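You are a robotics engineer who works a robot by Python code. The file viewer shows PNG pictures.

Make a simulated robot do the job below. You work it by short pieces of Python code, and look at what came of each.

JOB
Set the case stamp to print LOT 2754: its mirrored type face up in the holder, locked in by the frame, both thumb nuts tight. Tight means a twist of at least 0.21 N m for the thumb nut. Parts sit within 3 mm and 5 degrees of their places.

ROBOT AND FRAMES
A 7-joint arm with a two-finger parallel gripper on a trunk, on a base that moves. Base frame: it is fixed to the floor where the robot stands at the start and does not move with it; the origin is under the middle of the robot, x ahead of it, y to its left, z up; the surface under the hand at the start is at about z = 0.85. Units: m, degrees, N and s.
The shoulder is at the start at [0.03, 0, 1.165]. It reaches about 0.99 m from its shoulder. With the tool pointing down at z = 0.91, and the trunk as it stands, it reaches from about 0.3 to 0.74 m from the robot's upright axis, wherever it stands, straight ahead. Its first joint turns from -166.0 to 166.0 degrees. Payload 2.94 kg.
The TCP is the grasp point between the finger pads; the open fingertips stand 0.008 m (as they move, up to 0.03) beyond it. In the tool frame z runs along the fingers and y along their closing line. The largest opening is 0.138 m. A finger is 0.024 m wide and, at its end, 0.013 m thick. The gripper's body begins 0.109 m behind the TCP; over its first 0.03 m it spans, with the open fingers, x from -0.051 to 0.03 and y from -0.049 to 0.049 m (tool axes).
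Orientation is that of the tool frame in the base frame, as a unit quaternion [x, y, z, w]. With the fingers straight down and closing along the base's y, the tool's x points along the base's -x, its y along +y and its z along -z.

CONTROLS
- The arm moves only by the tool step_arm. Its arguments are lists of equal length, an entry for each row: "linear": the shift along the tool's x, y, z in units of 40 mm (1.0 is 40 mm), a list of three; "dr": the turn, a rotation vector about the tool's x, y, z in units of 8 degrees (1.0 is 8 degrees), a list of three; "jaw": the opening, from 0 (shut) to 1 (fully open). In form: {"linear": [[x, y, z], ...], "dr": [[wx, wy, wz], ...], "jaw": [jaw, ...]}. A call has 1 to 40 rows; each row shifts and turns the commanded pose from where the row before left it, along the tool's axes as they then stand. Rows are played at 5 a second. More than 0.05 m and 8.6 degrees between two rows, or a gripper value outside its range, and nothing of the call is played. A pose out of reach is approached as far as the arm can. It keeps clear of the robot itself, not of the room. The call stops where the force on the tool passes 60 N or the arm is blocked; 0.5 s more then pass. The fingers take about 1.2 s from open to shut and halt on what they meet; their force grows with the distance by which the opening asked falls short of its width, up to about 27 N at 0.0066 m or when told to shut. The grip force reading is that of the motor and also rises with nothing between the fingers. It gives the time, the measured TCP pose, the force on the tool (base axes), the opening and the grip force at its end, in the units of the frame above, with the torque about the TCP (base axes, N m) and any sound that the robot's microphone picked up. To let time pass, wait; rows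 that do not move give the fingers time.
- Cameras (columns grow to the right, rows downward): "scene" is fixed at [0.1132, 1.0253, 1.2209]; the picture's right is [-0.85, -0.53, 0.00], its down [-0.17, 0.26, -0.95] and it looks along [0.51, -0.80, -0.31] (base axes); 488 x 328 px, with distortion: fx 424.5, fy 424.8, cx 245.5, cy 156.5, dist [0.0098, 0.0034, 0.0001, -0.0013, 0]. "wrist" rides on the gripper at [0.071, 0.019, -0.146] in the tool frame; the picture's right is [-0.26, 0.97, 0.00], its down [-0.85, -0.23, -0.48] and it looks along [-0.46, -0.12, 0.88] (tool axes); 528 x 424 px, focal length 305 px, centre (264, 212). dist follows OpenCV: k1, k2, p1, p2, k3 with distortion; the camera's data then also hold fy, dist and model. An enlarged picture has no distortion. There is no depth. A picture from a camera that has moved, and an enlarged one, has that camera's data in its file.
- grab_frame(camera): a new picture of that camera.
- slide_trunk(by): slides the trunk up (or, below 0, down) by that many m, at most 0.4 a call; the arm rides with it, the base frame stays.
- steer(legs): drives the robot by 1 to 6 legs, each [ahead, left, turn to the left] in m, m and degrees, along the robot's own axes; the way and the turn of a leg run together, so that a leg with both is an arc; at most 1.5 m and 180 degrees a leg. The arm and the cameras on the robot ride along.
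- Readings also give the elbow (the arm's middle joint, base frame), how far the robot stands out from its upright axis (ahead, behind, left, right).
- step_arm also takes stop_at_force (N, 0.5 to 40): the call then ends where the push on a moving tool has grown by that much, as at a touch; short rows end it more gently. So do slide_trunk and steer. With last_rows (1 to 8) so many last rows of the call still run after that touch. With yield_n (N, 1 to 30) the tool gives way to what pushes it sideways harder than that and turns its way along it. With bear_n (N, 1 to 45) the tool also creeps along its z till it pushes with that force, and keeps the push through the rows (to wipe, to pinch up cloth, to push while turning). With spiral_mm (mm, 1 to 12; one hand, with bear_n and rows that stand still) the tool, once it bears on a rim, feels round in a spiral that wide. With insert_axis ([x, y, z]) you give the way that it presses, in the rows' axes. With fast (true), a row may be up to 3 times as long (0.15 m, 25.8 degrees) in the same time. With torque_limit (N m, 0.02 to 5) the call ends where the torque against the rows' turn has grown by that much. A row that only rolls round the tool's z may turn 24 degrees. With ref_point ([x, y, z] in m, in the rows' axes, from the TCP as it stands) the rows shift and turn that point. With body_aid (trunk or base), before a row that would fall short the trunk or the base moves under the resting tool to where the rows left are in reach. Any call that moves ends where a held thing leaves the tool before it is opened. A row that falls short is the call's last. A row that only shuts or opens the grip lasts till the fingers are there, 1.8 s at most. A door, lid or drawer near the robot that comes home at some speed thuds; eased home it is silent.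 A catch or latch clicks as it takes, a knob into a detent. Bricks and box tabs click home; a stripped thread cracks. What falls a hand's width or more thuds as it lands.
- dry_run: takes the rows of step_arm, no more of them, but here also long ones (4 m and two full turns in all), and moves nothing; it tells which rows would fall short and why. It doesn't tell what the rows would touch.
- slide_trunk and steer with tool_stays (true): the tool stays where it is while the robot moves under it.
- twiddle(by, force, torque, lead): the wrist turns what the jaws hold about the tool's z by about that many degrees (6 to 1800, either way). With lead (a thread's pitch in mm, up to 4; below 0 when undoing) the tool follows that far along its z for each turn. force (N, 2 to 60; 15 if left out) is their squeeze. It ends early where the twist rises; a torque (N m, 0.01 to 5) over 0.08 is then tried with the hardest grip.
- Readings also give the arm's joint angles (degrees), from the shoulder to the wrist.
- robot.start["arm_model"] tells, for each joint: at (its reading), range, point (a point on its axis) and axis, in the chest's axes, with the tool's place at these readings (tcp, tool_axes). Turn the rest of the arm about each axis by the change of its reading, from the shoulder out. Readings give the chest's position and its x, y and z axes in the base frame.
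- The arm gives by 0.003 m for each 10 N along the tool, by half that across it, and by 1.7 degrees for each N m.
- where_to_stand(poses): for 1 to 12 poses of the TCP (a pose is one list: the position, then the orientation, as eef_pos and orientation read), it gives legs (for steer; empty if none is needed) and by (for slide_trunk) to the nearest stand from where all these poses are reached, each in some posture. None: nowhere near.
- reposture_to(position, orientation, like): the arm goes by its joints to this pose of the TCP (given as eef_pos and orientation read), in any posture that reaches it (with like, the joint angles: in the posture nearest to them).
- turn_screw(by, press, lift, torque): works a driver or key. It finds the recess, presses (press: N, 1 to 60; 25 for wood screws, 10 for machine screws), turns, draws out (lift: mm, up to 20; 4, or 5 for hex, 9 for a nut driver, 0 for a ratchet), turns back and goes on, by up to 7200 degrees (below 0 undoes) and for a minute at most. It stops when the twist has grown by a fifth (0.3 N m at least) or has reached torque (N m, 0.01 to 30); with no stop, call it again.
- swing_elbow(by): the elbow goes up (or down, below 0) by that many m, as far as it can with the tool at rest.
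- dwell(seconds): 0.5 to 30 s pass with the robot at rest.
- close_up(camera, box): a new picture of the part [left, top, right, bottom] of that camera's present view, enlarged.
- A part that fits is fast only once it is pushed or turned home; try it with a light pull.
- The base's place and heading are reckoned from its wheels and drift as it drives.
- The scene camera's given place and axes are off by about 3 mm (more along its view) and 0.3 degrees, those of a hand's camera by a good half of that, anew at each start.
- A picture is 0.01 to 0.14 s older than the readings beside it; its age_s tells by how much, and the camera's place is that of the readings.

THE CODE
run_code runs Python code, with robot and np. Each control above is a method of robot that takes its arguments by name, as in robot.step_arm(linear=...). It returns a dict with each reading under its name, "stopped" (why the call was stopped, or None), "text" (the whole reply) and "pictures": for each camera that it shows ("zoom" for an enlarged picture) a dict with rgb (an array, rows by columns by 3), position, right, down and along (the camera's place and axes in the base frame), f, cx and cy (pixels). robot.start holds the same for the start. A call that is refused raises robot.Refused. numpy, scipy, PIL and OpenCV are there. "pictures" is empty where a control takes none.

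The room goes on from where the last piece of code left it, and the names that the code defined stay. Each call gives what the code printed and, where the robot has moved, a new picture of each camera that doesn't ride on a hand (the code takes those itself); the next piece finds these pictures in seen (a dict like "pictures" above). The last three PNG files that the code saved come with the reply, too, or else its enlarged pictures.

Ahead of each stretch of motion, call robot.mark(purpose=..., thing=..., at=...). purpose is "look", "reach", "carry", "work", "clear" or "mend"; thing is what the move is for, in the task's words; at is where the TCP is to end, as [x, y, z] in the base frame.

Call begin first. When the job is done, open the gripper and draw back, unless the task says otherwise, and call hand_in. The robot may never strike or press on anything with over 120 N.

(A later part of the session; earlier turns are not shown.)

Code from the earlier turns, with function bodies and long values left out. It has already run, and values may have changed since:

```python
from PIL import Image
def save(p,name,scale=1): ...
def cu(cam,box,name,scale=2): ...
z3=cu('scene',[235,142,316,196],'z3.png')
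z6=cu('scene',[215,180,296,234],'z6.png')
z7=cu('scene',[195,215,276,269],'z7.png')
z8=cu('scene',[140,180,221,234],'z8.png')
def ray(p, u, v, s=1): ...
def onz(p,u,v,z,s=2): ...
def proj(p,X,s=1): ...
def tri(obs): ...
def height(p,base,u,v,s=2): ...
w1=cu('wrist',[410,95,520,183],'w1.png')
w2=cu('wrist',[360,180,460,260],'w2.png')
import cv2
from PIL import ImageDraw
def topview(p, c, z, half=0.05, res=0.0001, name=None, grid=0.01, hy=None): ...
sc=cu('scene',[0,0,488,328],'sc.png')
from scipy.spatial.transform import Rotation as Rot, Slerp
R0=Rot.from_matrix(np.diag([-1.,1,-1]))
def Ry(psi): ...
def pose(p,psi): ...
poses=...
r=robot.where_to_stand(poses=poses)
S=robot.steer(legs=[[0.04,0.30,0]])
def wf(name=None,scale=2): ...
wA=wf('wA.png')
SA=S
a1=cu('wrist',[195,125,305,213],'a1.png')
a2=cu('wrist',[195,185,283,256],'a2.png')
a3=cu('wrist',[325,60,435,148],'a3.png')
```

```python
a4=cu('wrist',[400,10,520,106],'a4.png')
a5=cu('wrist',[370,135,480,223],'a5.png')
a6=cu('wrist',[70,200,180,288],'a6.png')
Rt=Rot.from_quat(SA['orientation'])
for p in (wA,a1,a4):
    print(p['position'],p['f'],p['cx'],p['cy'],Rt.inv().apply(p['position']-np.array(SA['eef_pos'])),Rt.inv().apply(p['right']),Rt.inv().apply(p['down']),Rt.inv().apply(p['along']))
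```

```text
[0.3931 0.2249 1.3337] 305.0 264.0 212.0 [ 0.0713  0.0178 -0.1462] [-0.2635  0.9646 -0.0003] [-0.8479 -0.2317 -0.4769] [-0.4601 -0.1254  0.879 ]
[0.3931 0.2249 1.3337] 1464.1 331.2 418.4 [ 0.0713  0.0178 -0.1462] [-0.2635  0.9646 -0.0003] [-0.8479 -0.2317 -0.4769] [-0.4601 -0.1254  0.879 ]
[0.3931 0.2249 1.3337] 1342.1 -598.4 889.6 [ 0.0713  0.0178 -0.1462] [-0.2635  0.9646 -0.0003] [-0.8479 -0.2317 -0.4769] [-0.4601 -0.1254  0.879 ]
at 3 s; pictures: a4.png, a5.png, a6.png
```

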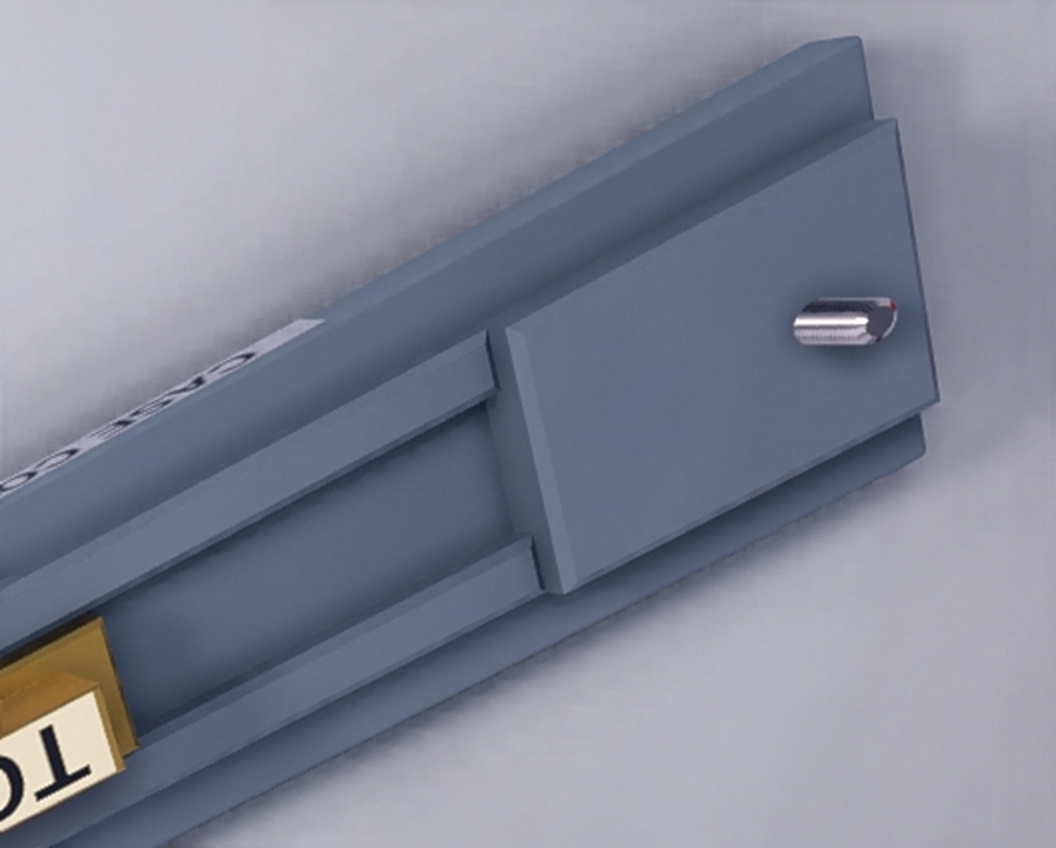

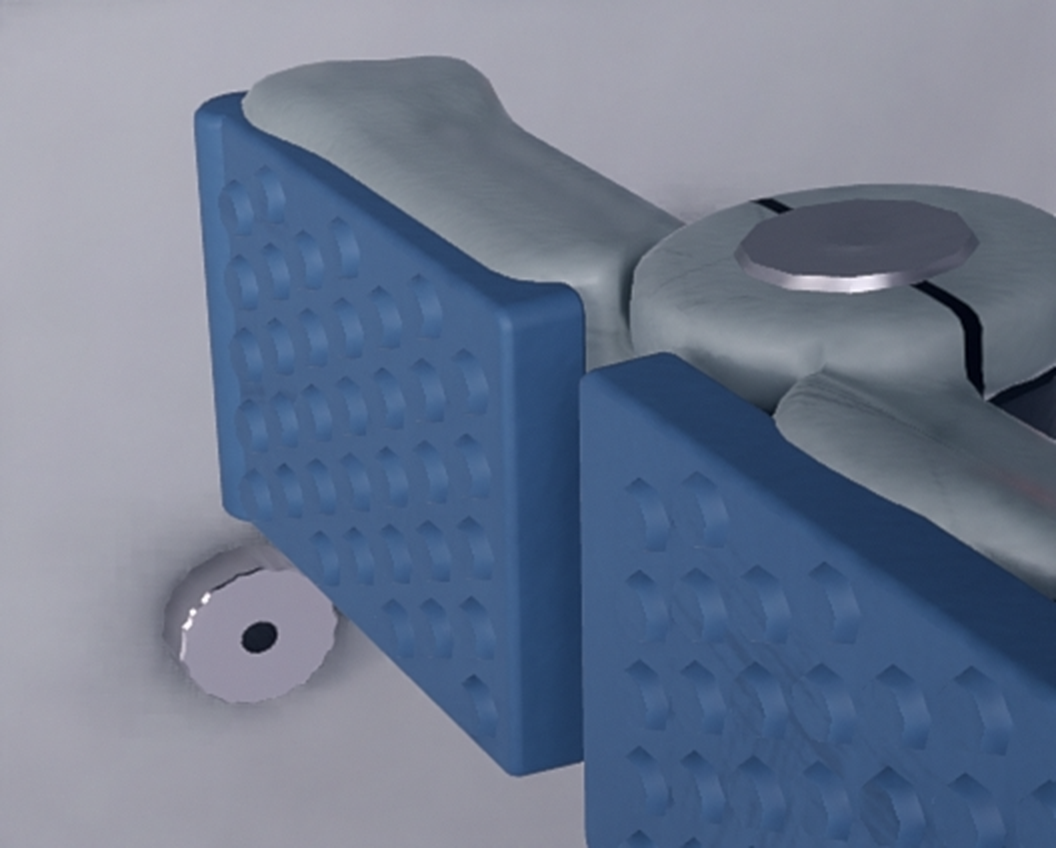

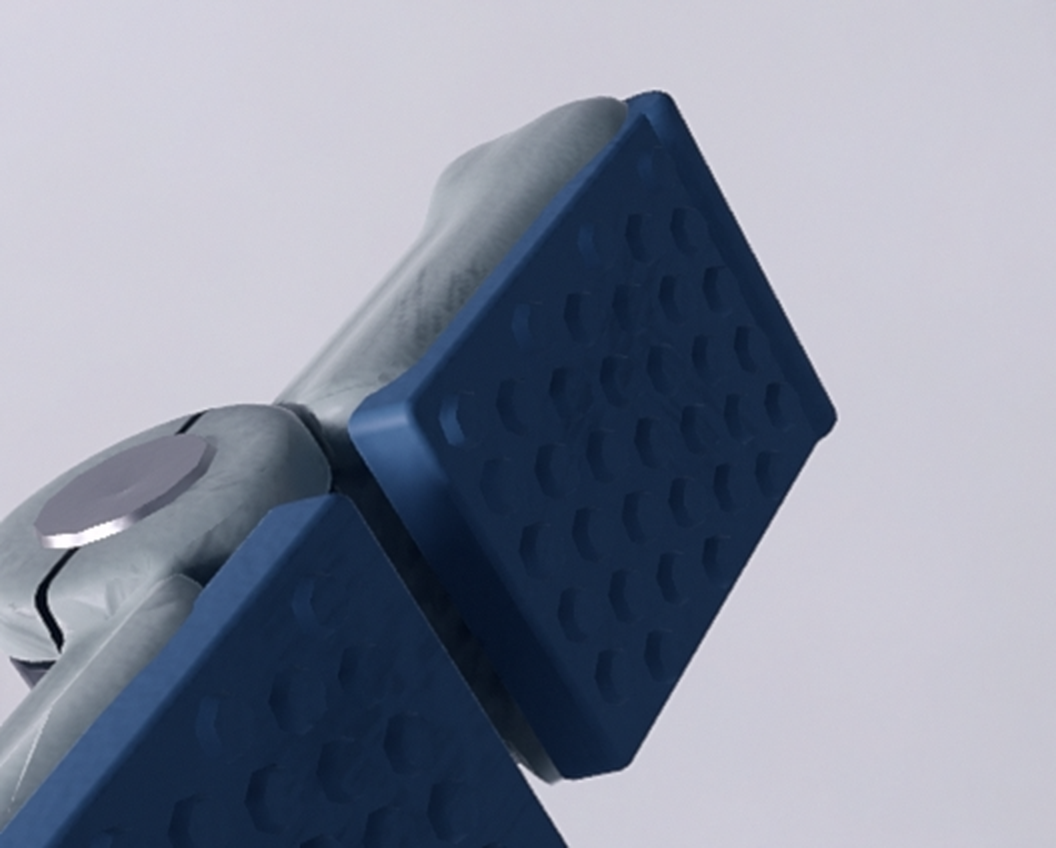

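```python
pts={'studA':[(z6,560,101,2),(a3,291,596,2)],'studB':[(z7,397,206,2),(a4,880,320,2)],
'Lb':[(z6,524,189,2),(a3,570,405,2)],'Tb':[(z6,456,277,2),(a3,822,274,2)],'Tt':[(z6,376,268,2),(a3,846,362,2)],'Lt':[(z6,445,181,2),(a3,598,489,2)],
'footTb':[(z6,464,417,2),(a3,832,194,2)],'footTt':[(z6,329,402,2),(a3,871,333,2)],
'blkB_outer_b':[(z7,508,393,2),(a4,896,119,2)],'blkB_outer_t':[(z7,211,346,2),(a4,940,401,2)],
'blkB_inner_b':[(z7,636,204,2),(a4,506,329,2)],
'blkA_inner_b':[(z6,615,297,2),(a3,470,311,2)],'blkA_outer_b':[(z6,701,169,2),(a3,113,501,2)],
'nut1':[(z8,497,189,2),(a5,259,637,2)],
'7':[(z3,528,394,2),(a1,857,236,2)],'5':[(z3,604,335,2),(a1,636,314,2)],'4':[(z3,247,169,2),(a2,641,490,2)],'2':[(z3,232,96,2),(a2,407,730,2)],'8':[(z3,759,210,2),(a1,145,487,2)]}
P={}
for k,v in pts.items():
    X,e=tri(v); P[k]=X; print(k,X,e)
print(np.linalg.norm(P['studA']-P['studB']), np.degrees(np.arctan2(*(P['studB']-P['studA'])[[1,0]])))
print('7 ww',tri([(w1,800,263,2),(a1,857,236,2)]),'2 ww',tri([(w2,457,496,2),(a2,407,730,2)]))
```

```text
studA [0.5166 0.3261 0.8907] [0.98, 0.98]
studB [0.4691 0.5161 0.8902] [0.81, 0.81]
Lb [0.4993 0.3673 0.8934] [0.87, 0.87]
Tb [0.4906 0.4027 0.8934] [0.85, 0.85]
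Tt [0.5035 0.4057 0.8931] [0.93, 0.93]
Lt [0.5123 0.3705 0.893 ] [0.83, 0.83]
footTb [0.4838 0.4118 0.8751] [1.1, 1.1]
footTt [0.505  0.4171 0.8743] [0.96, 0.96]
blkB_outer_b [0.4449 0.5262 0.8741] [1.07, 1.07]
blkB_outer_t [0.4857 0.5367 0.8738] [0.93, 0.93]
blkB_inner_b [0.4585 0.4724 0.8738] [1.07, 1.07]
blkA_inner_b [0.4865 0.36   0.8747] [1.12, 1.12]
blkA_outer_b [0.5002 0.3055 0.8744] [0.91, 0.91]
nut1 [0.6794 0.3873 0.8594] [0.75, 0.75]
7 [0.5325 0.2194 0.8835] [0.53, 0.53]
5 [0.5356 0.1825 0.8835] [0.76, 0.76]
4 [0.6482 0.1295 0.8836] [0.54, 0.54]
2 [0.6798 0.0837 0.883 ] [0.69, 0.69]
8 [0.5433 0.0969 0.8838] [0.81, 0.81]
0.1958011368561975 104.05195769054326
7 ww (array([0.5338, 0.2196, 0.8796]), [0.43, 0.43]) 2 ww (array([0.6814, 0.0833, 0.8807]), [0.52, 0.52])
at 3 s; pictures: none, as the robot has not moved
```

```python
def rect(p,c,head,z,hv=0.02,hu=0.02,res=0.00005,grid=0.005,lines=True):
    # picture up = heading 'head' (v), picture left = u (head+90)
    h=np.radians(head); ev=np.array([np.cos(h),np.sin(h),0]); eu=np.array([-np.sin(h),np.cos(h),0])
    n=int(round(2*hv/res)); m=int(round(2*hu/res))
    vs=hv-np.arange(n)*res; us=hu-np.arange(m)*res
    X=np.array([c[0],c[1],z])+vs[:,None,None]*ev+us[None,:,None]*eu
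    uv=proj(p,X).astype(np.float32)
    I=Image.fromarray(cv2.remap(np.asarray(p['rgb']).astype(np.uint8),uv[...,0],uv[...,1],cv2.INTER_CUBIC))
    d=ImageDraw.Draw(I)
    if grid:
      for k in range(-int(hv/grid),int(hv/grid)+1):
        r=(hv-k*grid)/res; d.text((2,r-5),'%d'%round(k*grid*1000),fill=(0,255,0))
        for j in range(-int(hu/grid),int(hu/grid)+1):
            q=(hu-j*grid)/res; d.line([(q-2,r),(q+2,r)],fill=(0,255,0)); d.line([(q,r-2),(q,r+2)],fill=(0,255,0))
      for j in range(-int(hu/grid),int(hu/grid)+1):
        q=(hu-j*grid)/res; d.text((q-5,2),'%d'%round(j*grid*1000),fill=(0,255,0))
    return I
def sheet(ims,name,cols=2):
    w=max(i.width for i in ims);h=max(i.height for i in ims); rows=(len(ims)+cols-1)//cols
    I=Image.new('RGB',(w*cols,h*rows))
    for k,i in enumerate(ims): I.paste(i,((k%cols)*w,(k//cols)*h))
    I.save(name)
def face(p,c,head,z,hu=0.016,dbg=False):
    # fit the white face: centre, heading, size
    res=0.00005; hv=0.016
    im=np.asarray(rect(p,c,head,z,hv,hu,res,0)).astype(int)
    b=im[...,2]; top=np.percentile(b[200:440,int(hu/res)-120:int(hu/res)+120],85)
    m=((b>0.66*top)&(im[...,0]>=b-2)).astype(np.uint8)
    m=cv2.morphologyEx(m,cv2.MORPH_OPEN,np.ones((5,5)))
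    cs,_=cv2.findContours(m,cv2.RETR_EXTERNAL,cv2.CHAIN_APPROX_NONE)
    cs=[k for k in cs if cv2.contourArea(k)>3000]
    cc=min(cs,key=lambda k:np.linalg.norm(k.reshape(-1,2).mean(0)-[hu/res,hv/res]))
    q=cc.reshape(-1,2).astype(float); uv=np.stack([hu-q[:,0]*res,hv-q[:,1]*res],1)
    from scipy.optimize import least_squares
    def f(x):
        d=uv-x[:2]; a=x[2]; u=d[:,0]*np.cos(a)-d[:,1]*np.sin(a); v=d[:,0]*np.sin(a)+d[:,1]*np.cos(a)
        return np.maximum(abs(u)-x[3],abs(v)-x[4])*1000
    x=least_squares(f,[*uv.mean(0),0,np.ptp(uv[:,0])/2*.95,np.ptp(uv[:,1])/2*.95],loss='soft_l1',f_scale=0.1,x_scale=[1e-3,1e-3,.1,1e-3,1e-3]).x
    h=np.radians(head); ev=np.array([np.cos(h),np.sin(h),0]); eu=np.array([-np.sin(h),np.cos(h),0])
    return np.array([c[0],c[1],z])+x[0]*eu+x[1]*ev, head+np.degrees(x[2]), x[3]*2000, x[4]*2000
H0={'2':-45,'7':-55,'5':35,'4':-73}
ims=[]
for k,p in (('2',a2),('7',a1),('5',a1),('4',a2)):
    F=face(p,P[k],H0[k],0.883); print(k,F); H0[k]=F[1]
    ims.append(rect(p,F[0],F[1],0.883,0.02,0.02,0.0001))
sheet(ims,'f.png')
HC=(P['studA']+P['studB'])/2; HH=14.05
sheet([rect(a4,HC,HH,0.8745,0.03,0.07,0.0001),rect(a3,HC,HH,0.8745,0.03,0.07,0.0001)],'h.png',1)
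print(face(a3,(P['Lb']+P['Tt'])/2,14,0.893,hu=0.03))
```

```text
2 (array([0.6806, 0.0834, 0.883 ]), np.float64(-44.98974606640004), np.float64(14.74994643044876), np.float64(13.374489057123835))
7 (array([0.5335, 0.2197, 0.883 ]), np.float64(-54.29286802209399), np.float64(14.285147211652705), np.float64(13.242843425672458))
5 (array([0.5366, 0.1825, 0.883 ]), np.float64(39.100320675628296), np.float64(14.285354695718041), np.float64(13.241412234601217))
4 (array([0.6495, 0.1292, 0.883 ]), np.float64(-74.9440062949424), np.float64(14.275378524724347), np.float64(13.262998874570105))
(array([0.5022, 0.3872, 0.893 ]), np.float64(14.066987423243114), np.float64(36.06259198007878), np.float64(13.204144458807006))
at 3 s; pictures: f.png, h.png
```

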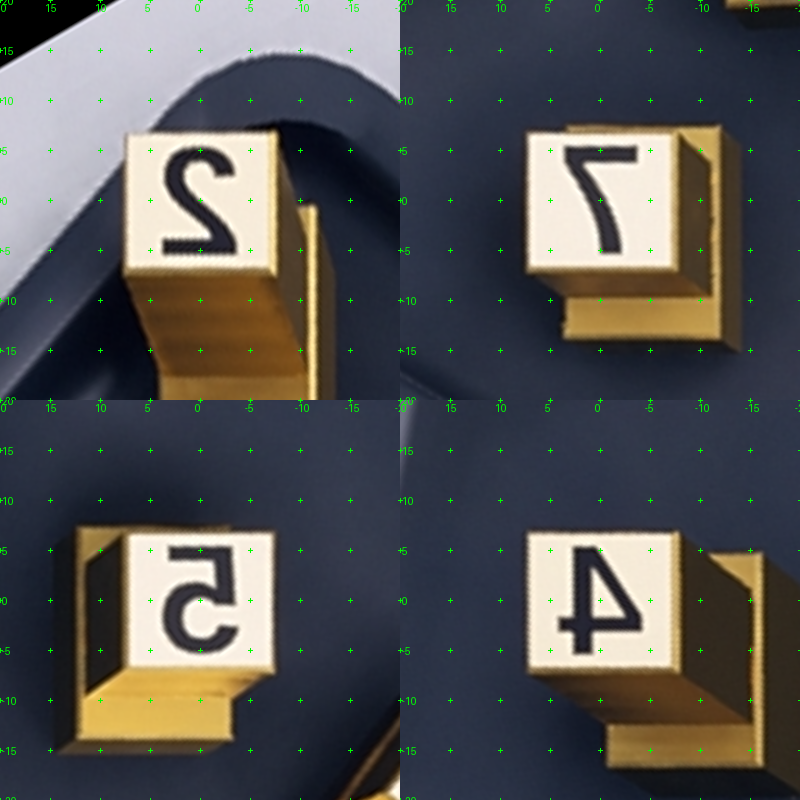

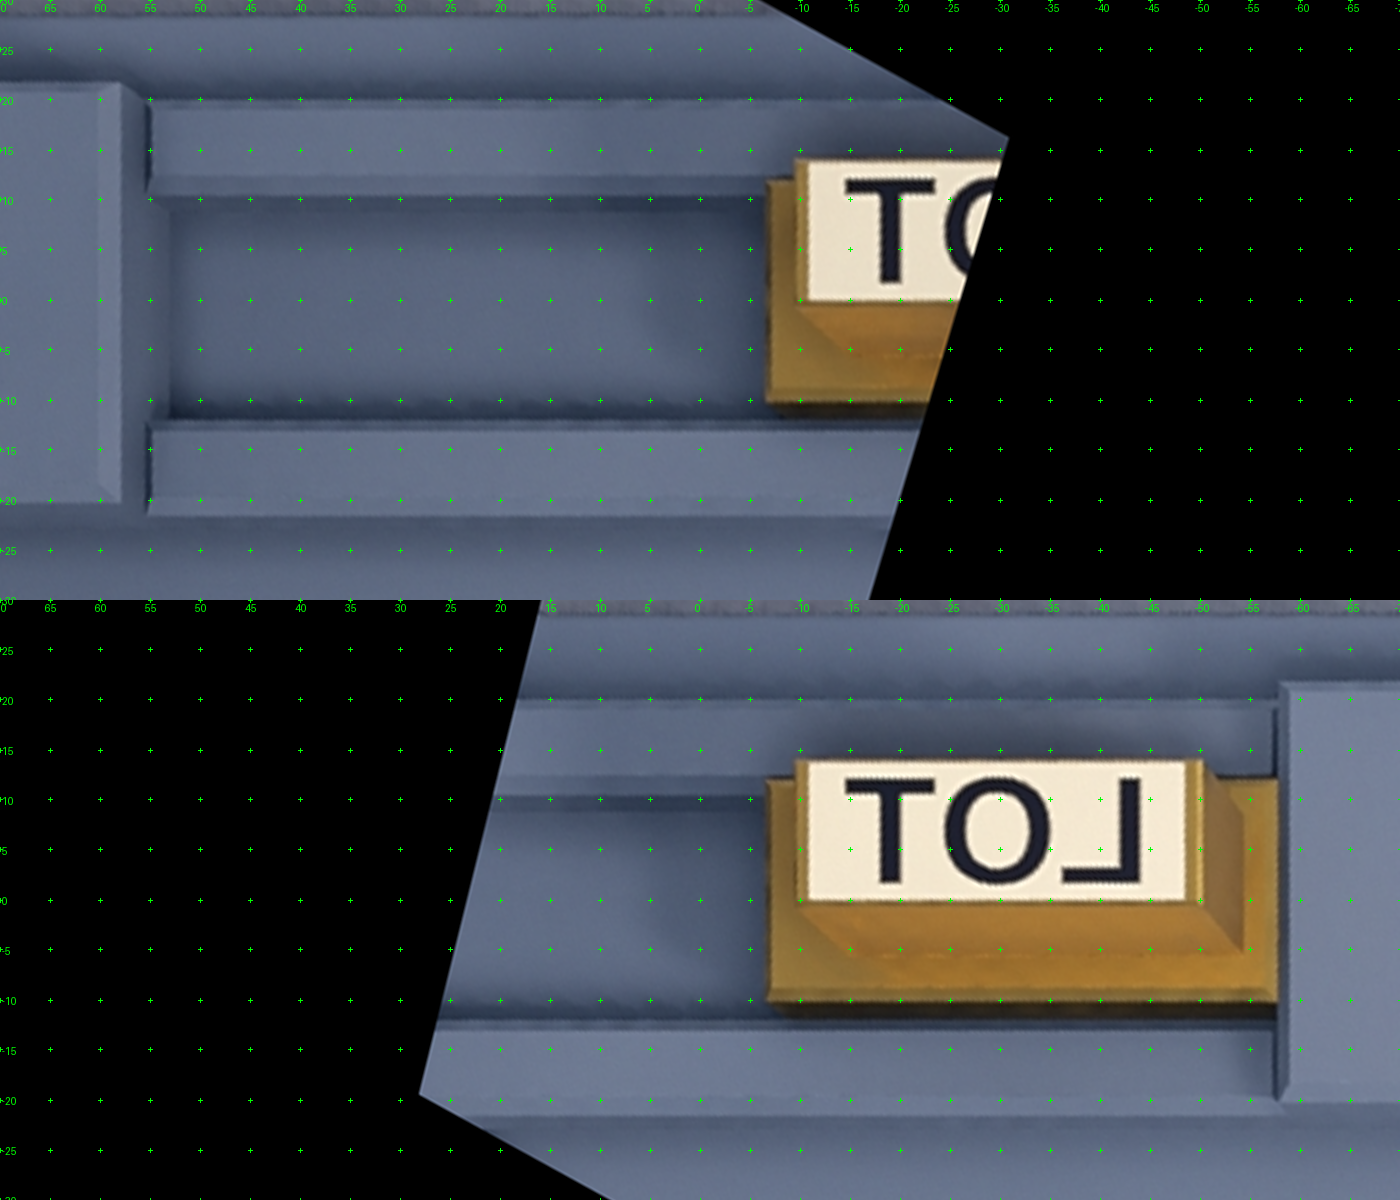

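```python
class C: pass
cmd=C(); cmd.p=np.array([0.4645,0.2073,1.1878]); cmd.R=Ry(0.35); cmd.j=1.0
LOG=[]
def psi_of(R):
    m=R.as_matrix(); return np.degrees(np.arctan2(-m[1,0],-m[0,0]))
def rows_from(ps,Rs,js):
    p,R=cmd.p.copy(),cmd.R; L=[];D=[]
    for q,Q in zip(ps,Rs):
        L.append((R.inv().apply(q-p)/0.04).tolist()); D.append((np.degrees((R.inv()*Q).as_rotvec())/8).tolist()); p,R=q,Q
    return dict(linear=L,dr=D,jaw=[float(j) for j in js])
def plan(wps,vmax=0.036,wmax=7.6,jaw=None,jspan=(0,0.8),blend=0.035,ramp=2.0,nmin=1):
    # wps: list of (position, psi or None)
    K=[np.r_[cmd.p,psi_of(cmd.R)]]
    tilt0=Ry(K[0][3]).inv()*cmd.R
    for p,ps in wps: K.append(np.r_[p,K[-1][3] if ps is None else ps])
    dense=[K[0]]
    for i in range(1,len(K)):
        if i<len(K)-1:
            l0=np.linalg.norm((K[i]-K[i-1])[:3]);l1=np.linalg.norm((K[i+1]-K[i])[:3])
            a=K[i]+(K[i-1]-K[i])*min(0.5,blend/max(l0,1e-6)); b=K[i]+(K[i+1]-K[i])*min(0.5,blend/max(l1,1e-6))
            dense+= [(1-t)**2*a+2*t*(1-t)*K[i]+t*t*b for t in np.linspace(0,1,15)]
        else: dense.append(K[i])
    dense=np.array(dense); d=np.diff(dense,axis=0)
    c=np.r_[0,np.cumsum(np.maximum(np.linalg.norm(d[:,:3],axis=1)/vmax,abs(d[:,3])/wmax)+1e-9)]
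    n=max(nmin,int(np.ceil(c[-1]+ramp))); rp=min(ramp,n/2)
    t=np.linspace(0,n,n*50+1); v=np.minimum(1,np.minimum(t,n-t)/rp) if rp>0 else np.ones_like(t)
    s=np.r_[0,np.cumsum((v[1:]+v[:-1])/2)]; s=(s/s[-1]*c[-1])[50::50]
    Q=np.stack([np.interp(s,c,dense[:,k]) for k in range(4)],1)
    j1=cmd.j if jaw is None else jaw/0.138
    js=cmd.j+(j1-cmd.j)*np.clip((np.arange(1,n+1)/n-jspan[0])/(jspan[1]-jspan[0]),0,1)
    return list(Q[:,:3]),[Ry(a)*tilt0 for a in Q[:,3]],list(js)
def show(S):
    R=Rot.from_quat(S['orientation'])
    print('t',S['t'],'pos',S['eef_pos'],'psi %.2f'%psi_of(R),'zaxis',R.apply([0,0,1])[:2],'F',S['ft_force'],'T',S['ft_torque'],'w',S['grip_width'],'gf',S['gripper_force'],'| meas-cmd mm',np.round((np.array(S['eef_pos'])-cmd.p)*1000,1),'stopped:',S['stopped'])
    known=('t:','eef_pos','orientation','ft_force:','ft_torque','grip_width','gripper_force','elbow','trunk travel','robot x','stands out','chest')
    print('   ',' | '.join(l for l in S['text'].split('\n') if not l.startswith(known)))
def play(pl,**kw):
    global S
    ps,Rs,js=pl
    S=robot.step_arm(**rows_from(ps,Rs,js),**kw)
    cmd.p=np.array(ps[-1]);cmd.R=Rs[-1];cmd.j=js[-1]
    LOG.append((S['t'],cmd.p.copy(),cmd.R,S)); show(S); return S
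def dry(pl): print(len(pl[0]),'rows:',robot.dry_run(**rows_from(*pl))['text'])
def EV(h): h=np.radians(h); return np.array([np.cos(h),np.sin(h),0])
def EU(h): return EV(h+90)
Z=np.array([0,0,1.])
g=np.array([0.6806,0.0834,0.955])+0.005*EU(-45)
pl=plan([(g+Z*0.05,40),(g,45)],jaw=0.032)
dry(pl)
```

```text
12 rows: every row is in reach
at 3 s; pictures: scene
```

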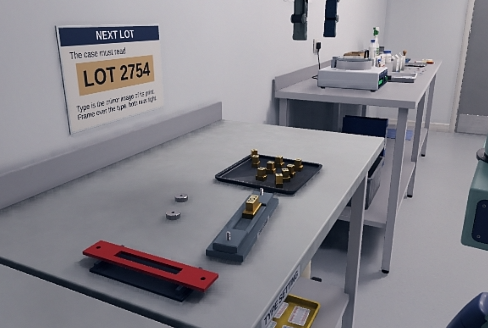

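```python
g=np.array([0.6806,0.0834,0.940])+0.005*EU(-45)
robot.mark(purpose='reach',thing='type 2',at=[g[0],g[1],0.90])
play(plan([(g+Z*0.05,42),(g,45)],jaw=0.032))
wB=wf('wB.png'); SB=S
print(Rot.from_quat(S['orientation']).inv().apply(wB['position']-np.array(S['eef_pos'])), cmd.R.inv().apply(wB['position']-cmd.p))
def zoom_at(cam,X,wpx,name,ref=None):
    if cam=='scene':
        uv=proj(sc,X); h=wpx*328/488; W,Hh=488,328
    else:
        ref=ref or wf(); uv=proj(ref,X); h=wpx*424/528; W,Hh=528,424
    l=int(np.clip(uv[0]-wpx/2,0,W-wpx)); t=int(np.clip(uv[1]-h/2,0,Hh-h-1))
    r=robot.close_up(camera=cam,box=[l,t,l+wpx,t+int(round(h))]); p=r['pictures']['zoom']
    if name: save(p,name,2)
    return p
b1=zoom_at('wrist',[0.6806,0.0834,0.895],130,'b1.png',wB)
b2=zoom_at('scene',[0.6806,0.0834,0.905],81,'b2.png')
```

```text
t 6.4 pos [0.6833, 0.0858, 0.9415] psi 44.92 zaxis [0.0029 0.0034] F [-0.8, -0.3, 0.4] T [-0.01, -0.01, 0.02] w 0.0321 gf 0.0 | meas-cmd mm [-0.8 -1.1  1.5] stopped: None
    joint angles: [6.6, 58.6, -27.4, 60.2, 25.5, 66.3, -77.0] | joints allow a turn about the tool's z of: [260.0, -120.0]
[ 0.0711  0.0203 -0.1455] [ 0.0731  0.0202 -0.1467]
at 6 s; pictures: scene, wB.png, b1.png, b2.png
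```

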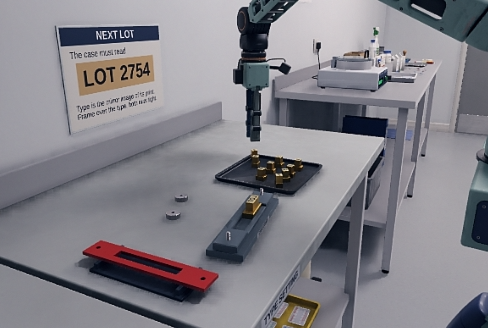

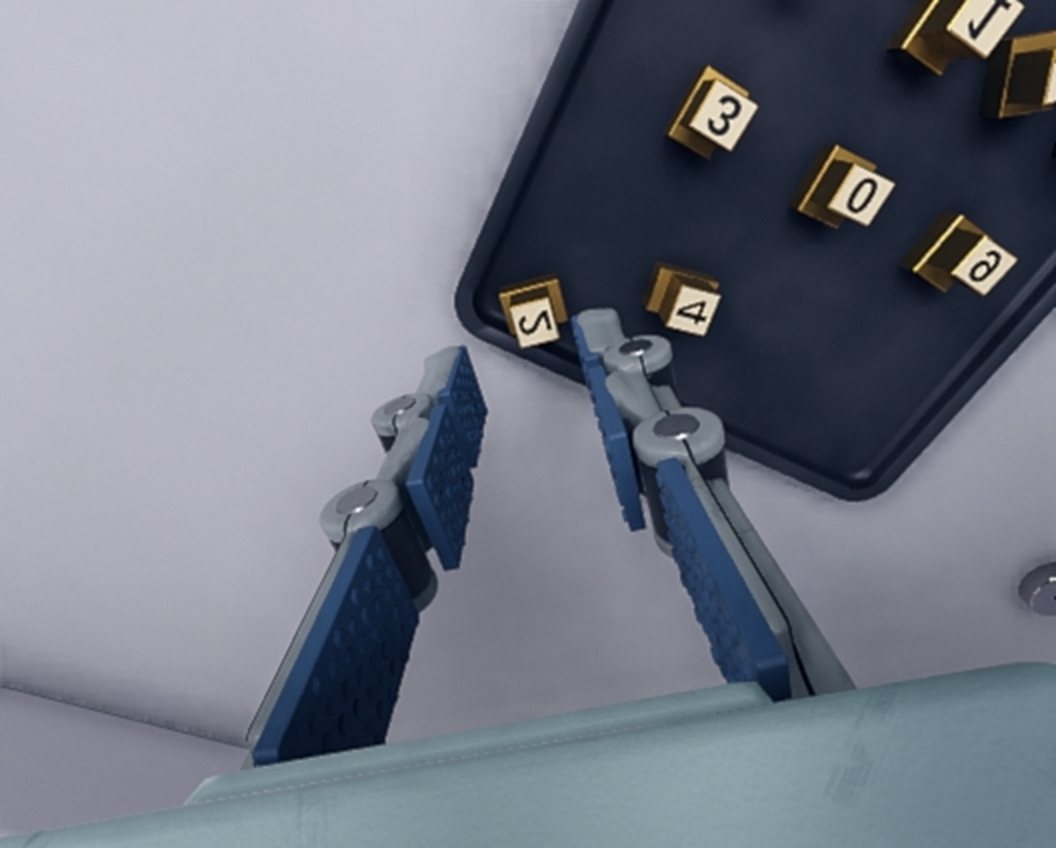

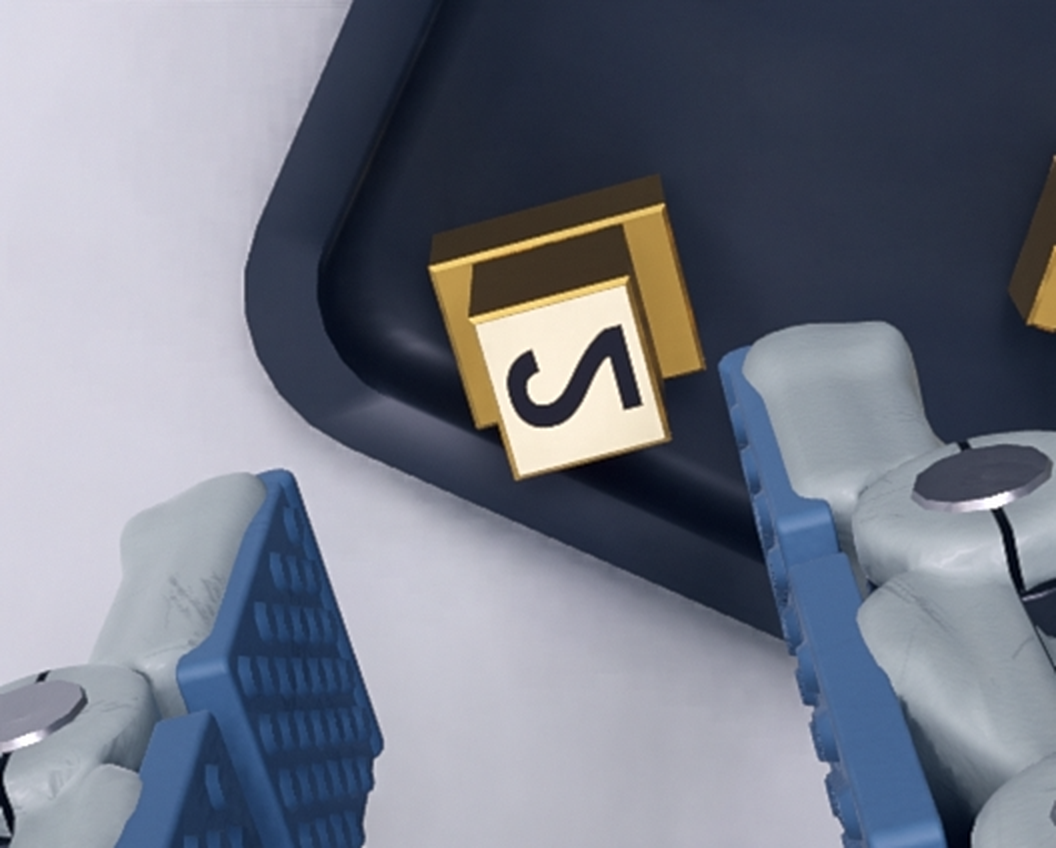

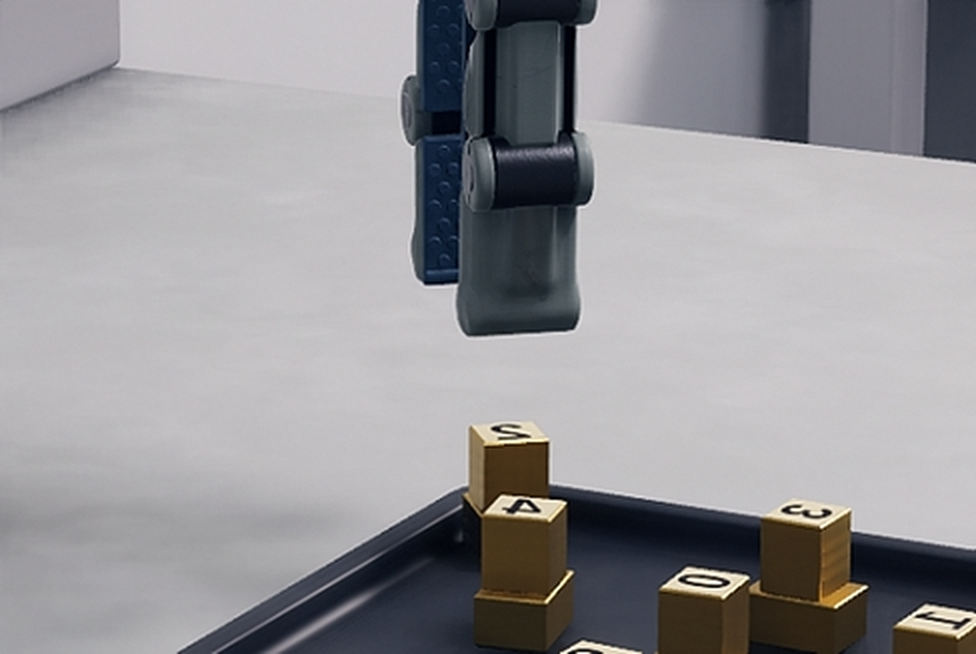

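```python
from scipy.optimize import least_squares
al=np.array([-0.4769*np.cos(np.radians(15)),-0.4769*np.sin(np.radians(15)),0.879]); al/=np.linalg.norm(al)
ri=np.array([-np.sin(np.radians(15)),np.cos(np.radians(15)),0]); dn=np.cross(al,ri)
RC0=Rot.from_matrix(np.stack([ri,dn,al],1)); PC0=np.array([0.071,0.019,-0.146])
def withpose(p,pos,R):
    q=dict(p); m=R.as_matrix(); q['position']=np.array(pos); q['right'],q['down'],q['along']=m[:,0],m[:,1],m[:,2]; return q
obs=[(a5,1,1,0,0,198,112),(a5,-1,1,0,0,226,513),(a6,1,-1,0,0,665,93),(a6,-1,-1,0,0,836,418),
(a5,1,1,0,1,503,320),(a5,-1,1,0,1,512,772),(a6,1,-1,0,1,415,405),(a6,-1,-1,0,1,632,765),
(b1,1,1,1,0,722,362),(b1,1,-1,1,0,291,473),(b1,-1,-1,1,0,383,745),(b1,1,1,1,1,780,535),(b1,1,-1,1,1,225,668)]
def res(x):
    pc=PC0+x[:3]/1000; rc=Rot.from_rotvec(np.radians(x[3:6]))*RC0
    hw,L,z0,z1_,w0_,w1_=x[6:]/1000; out=[]
    for p,sx,sy,k,up,u,v in obs:
        X=np.array([sx*hw,sy*(w0_,w1_)[k]/2,(z0,z1_)[k]-up*L]); out+=list((proj(withpose(p,pc,rc),X,2)-[u,v])/3)
    return np.r_[out,x[:3]/1.7,x[3:6]/0.17,(x[8]-7.7)/0.5,(x[10]-138)/0.7,(x[11]-32)/0.7]
s=least_squares(res,[0,0,0,0,0,0,11.5,28,8,28,138,32]); print(s.x); print(np.round(s.fun,1)); print(np.sqrt(np.diag(np.linalg.inv(s.jac.T@s.jac))))
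for z in (0.881,0.883): print(face(b1,[0.6806,0.0834],-45,z))
print(tri([(b1,572,380,2),(a2,407,730,2),(z3,232,96,2)]))
print(robot.start['arm_model'].keys(), S['chest position'],S['robot x, y, heading'])
```

```text
[ -1.8309  -1.3803   2.4183  -0.3509   0.5376  -0.0657  11.574   33.0588
   7.4908  27.775  138.2601  33.5378]
[ 2.3 -1.7  2.5 -4.3 -0.2 -0.8 -1.7 -1.7 -2.7  0.6 -1.7  3.8  0.9  0.6
  0.5  1.6  3.3 -0.2 -1.8  0.9 -2.1  0.9 -3.1 -0.   4.3 -0.5 -1.1 -0.8
  1.4 -2.1  3.2 -0.4 -0.4  0.4  2.2]
[0.4379 0.3745 0.815  0.1066 0.1266 0.067  0.0765 0.2373 0.4831 0.5859
 0.618  0.2341]
(array([0.6797, 0.0868, 0.881 ]), np.float64(-44.99282263209347), np.float64(14.261088746724507), np.float64(13.218733959229324))
(array([0.6791, 0.0864, 0.883 ]), np.float64(-45.00571083440533), np.float64(14.121470139660575), np.float64(13.102408289707265))
(array([0.6786, 0.0853, 0.8841]), [0.9, 1.31, 0.98])
dict_keys(['at', 'range', 'point', 'axis', 'slides', 'tcp', 'tool_axes']) [0.042, 0.3018, 1.1627] [0.0439, 0.2993, 0.4]
at 6 s; pictures: none, as the robot has not moved
```

```python
def toolcam(p): return withpose(p,PC0,RC0)
def onplane(p,u,v,ax,val,s=2):
    o,d=ray(p,u,v,s); return o+d*(val-o[ax])/d[ax]
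tb=toolcam(b1)
for z in (0.027,0.029,0.031):
    print(z,[onplane(tb,u,v,2,z)*1000 for u,v in((720,360),(293,473),(383,748))])
for z in (0.006,0.008):
    print(z,[onplane(toolcam(p),u,v,2,z)*1000 for p,u,v in((a5,195,110),(a5,224,515),(a6,667,91),(a6,838,420))])
# piece in the tool frame
for z in (0.880,0.881):
    F=face(b1,[0.6806,0.0834],-45,z); d=F[0]-b1['position']; cc=np.array([d@b1['right'],d@b1['down'],d@b1['along']]); print(F,(PC0+RC0.apply(cc))*1000)
# scene check of tip height
for u,v in ((466,335),(577,329)):
    o,d=ray(b2,u,v,2); n=EV(135); c=np.array([0.6825,0.0875,0])+n*0.029; t=((c-o)@n)/(d@n); X=o+t*d; print(X,(X-P['2'])@EU(-45))
o,d=ray(b2,509,432,2); n=EV(135); t=((P['2']-o)@n)/(d@n); print(o+t*d,(o+t*d-P['2'])@EU(-45))
b3=cu('wrist',[300,20,520,197],'b3.png')
```

```text
0.027 [array([11.359 , 16.1954, 27.    ]), array([ 11.0618, -16.4168,  27.    ]), array([-12.7266, -16.6117,  27.    ])]
0.029 [array([10.6695, 16.163 , 29.    ]), array([ 10.3689, -16.8263,  29.    ]), array([-13.6945, -17.0234,  29.    ])]
0.031 [array([ 9.98  , 16.1306, 31.    ]), array([  9.6759, -17.2357,  31.    ]), array([-14.6625, -17.4351,  31.    ])]
0.006 [array([11.4364, 69.3873,  6.    ]), array([-12.7685,  69.3817,   6.    ]), array([ 11.232 , -69.7777,   6.    ]), array([-12.8732, -69.8596,   6.    ])]
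0.008 [array([10.6526, 70.0503,  8.    ]), array([-13.8707,  70.0446,   8.    ]), array([ 10.4455, -70.9458,   8.    ]), array([-13.9768, -71.0288,   8.    ])]
(array([0.68 , 0.087, 0.88 ]), np.float64(-44.987323551140264), np.float64(14.330902906210603), np.float64(13.296456595401537)) [ 1.1278  2.6076 60.8684]
(array([0.6797, 0.0868, 0.881 ]), np.float64(-44.99282263209347), np.float64(14.261088746724507), np.float64(13.218733959229324)) [ 1.4663  2.693  59.8676]
[0.6705 0.1165 0.9149] 0.016579385308766025
[0.6529 0.0989 0.9147] -0.008246351120468474
[0.6794 0.0834 0.8828] -0.000562953937178548
at 6 s; pictures: b3.png
```

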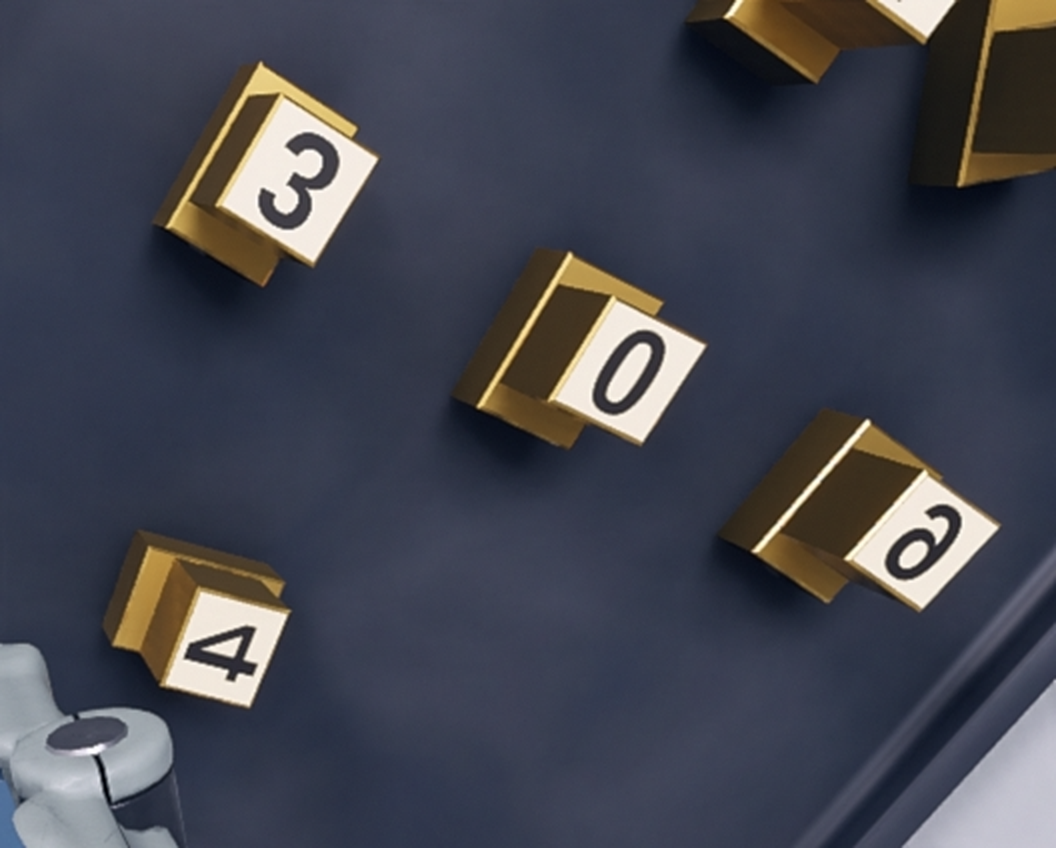

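```python
g=cmd.p+cmd.R.apply([-0.0024,0.0029,0.0445])
robot.mark(purpose='reach',thing='type 2',at=g.tolist())
def addrows(pl,js):
    ps,Rs,J=pl; return ps+[ps[-1]]*len(js),Rs+[Rs[-1]]*len(js),J+[j/0.138 for j in js]
play(addrows(plan([(g+Z*0.02,None),(g,None)],vmax=0.012,jaw=0.026),[0.018,0.0]))
G2=cmd.p.copy()
wC=wf('wC.png')
c1=cu('wrist',[200,115,330,219],'c1.png')
c2=zoom_at('scene',[0.6806,0.0834,0.885],81,'c2.png')
```

```text
t 8.7 pos [0.6824, 0.0913, 0.8973] psi 44.92 zaxis [0.0029 0.0034] F [-0.5, -0.5, -0.1] T [0.01, 0.02, -0.02] w 0.0136 gf 26.4 | meas-cmd mm [-1.4  0.6  1.8] stopped: None
    mean force: [0.13, -0.24, 0.42] | joint angles: [6.7, 61.7, -25.9, 61.6, 26.0, 61.8, -77.1] | joints allow a turn about the tool's z of: [260.0, -130.0]
at 9 s; pictures: scene, wC.png, c1.png, c2.png
```

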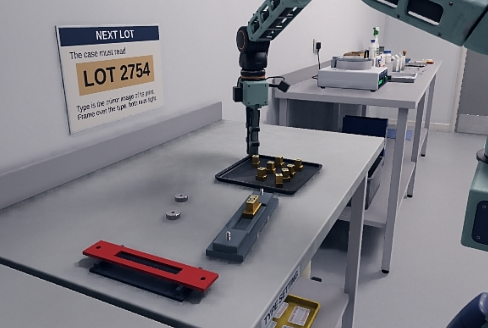

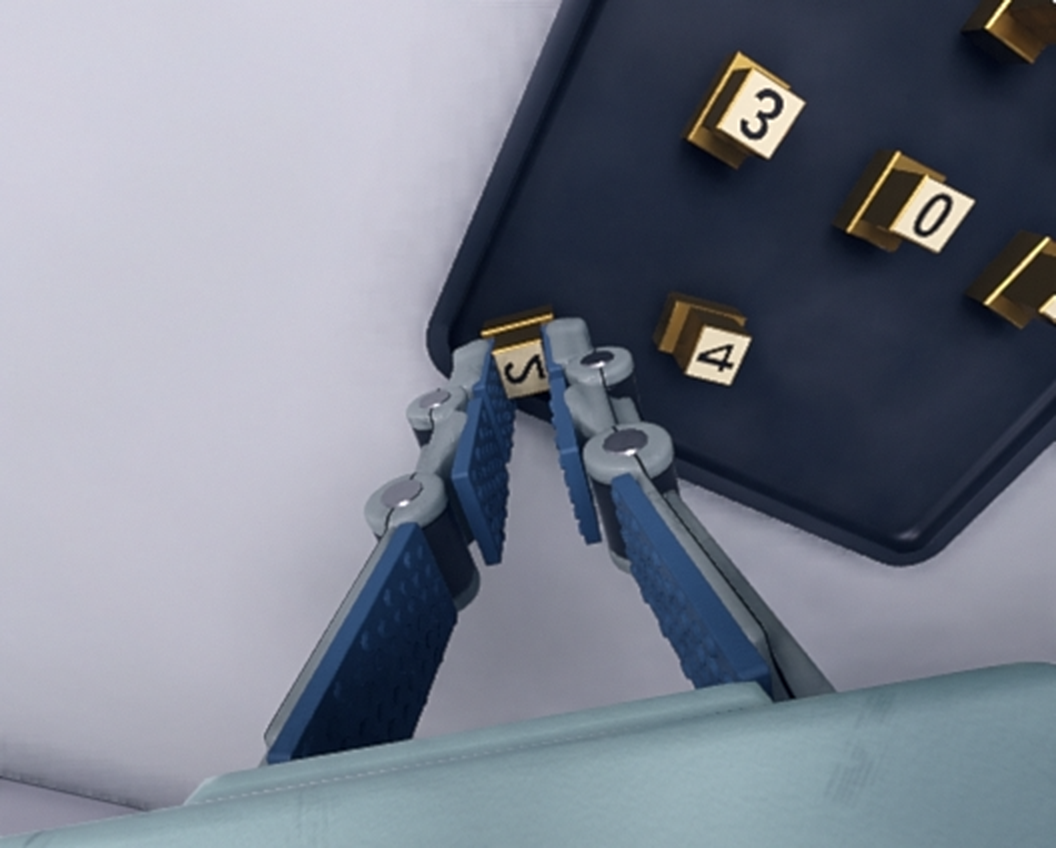

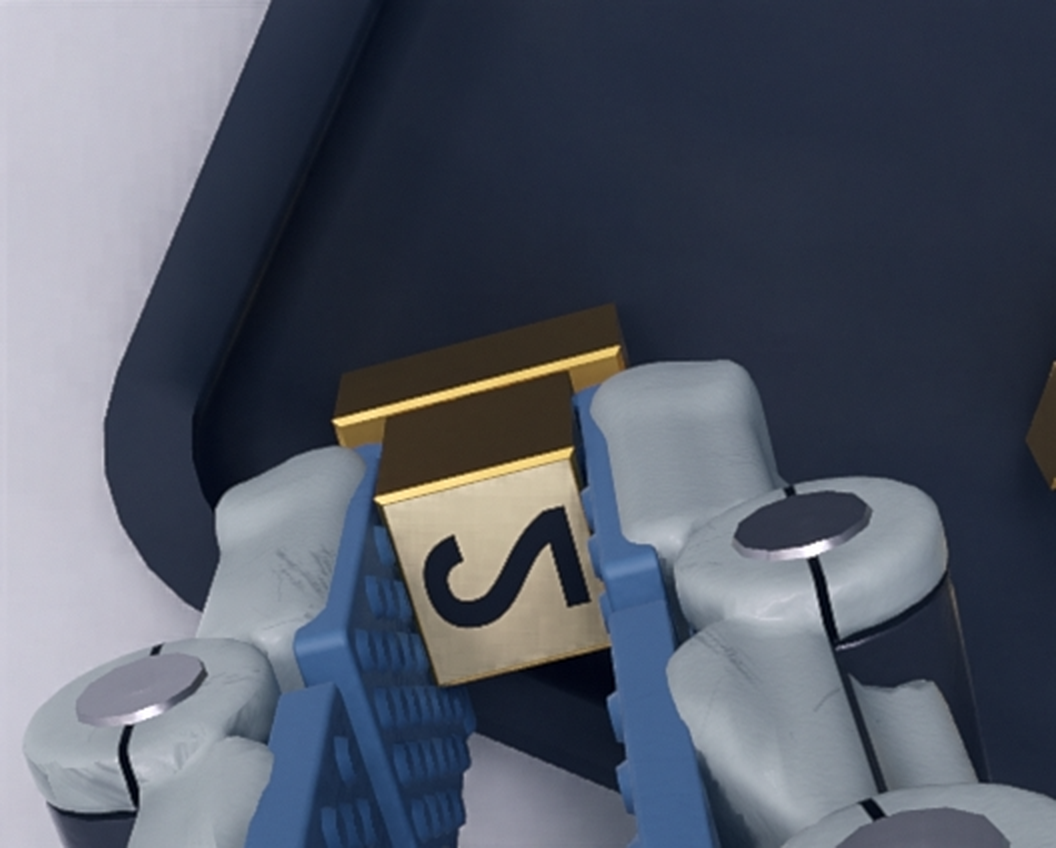

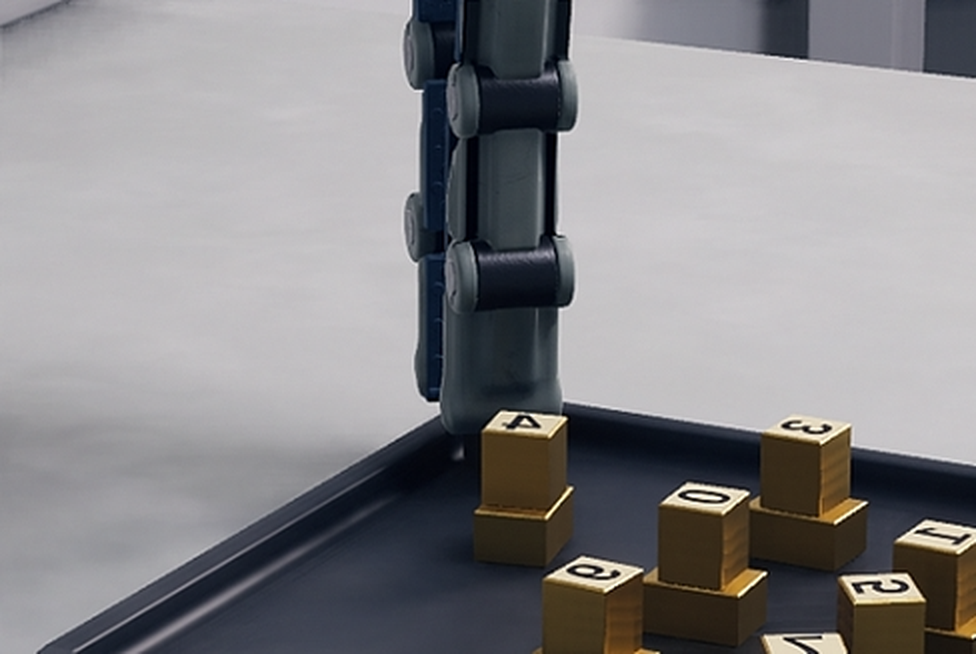

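```python
eu,ev=EU(HH),EV(HH)
h=np.array([HC[0],HC[1],0.925])+eu*0.0105
robot.mark(purpose='carry',thing='type 2',at=[h[0],h[1],0.906])
play(plan([(cmd.p+Z*0.065,47),(np.r_[h[:2],0.960],102.5),(h,104.1)],blend=0.028,vmax=0.032))
wD=wf('wD.png')
d1=cu('wrist',[190,100,340,220],'d1.png')
d2=zoom_at('scene',[h[0],h[1],0.885],81,'d2.png')
```

```text
t 12.8 pos [0.4908, 0.4323, 0.925] psi 104.22 zaxis [-0.0016  0.0012] F [1.0, 0.1, -0.3] T [-0.01, 0.01, 0.01] w 0.0136 gf 27.1 | meas-cmd mm [0.5 1.  0. ] stopped: None
    joint angles: [-27.8, 30.0, -13.1, 114.8, 11.0, 36.4, -96.2] | joints allow a turn about the tool's z of: [310.0, -140.0]
at 13 s; pictures: scene, wD.png, d1.png, d2.png
```

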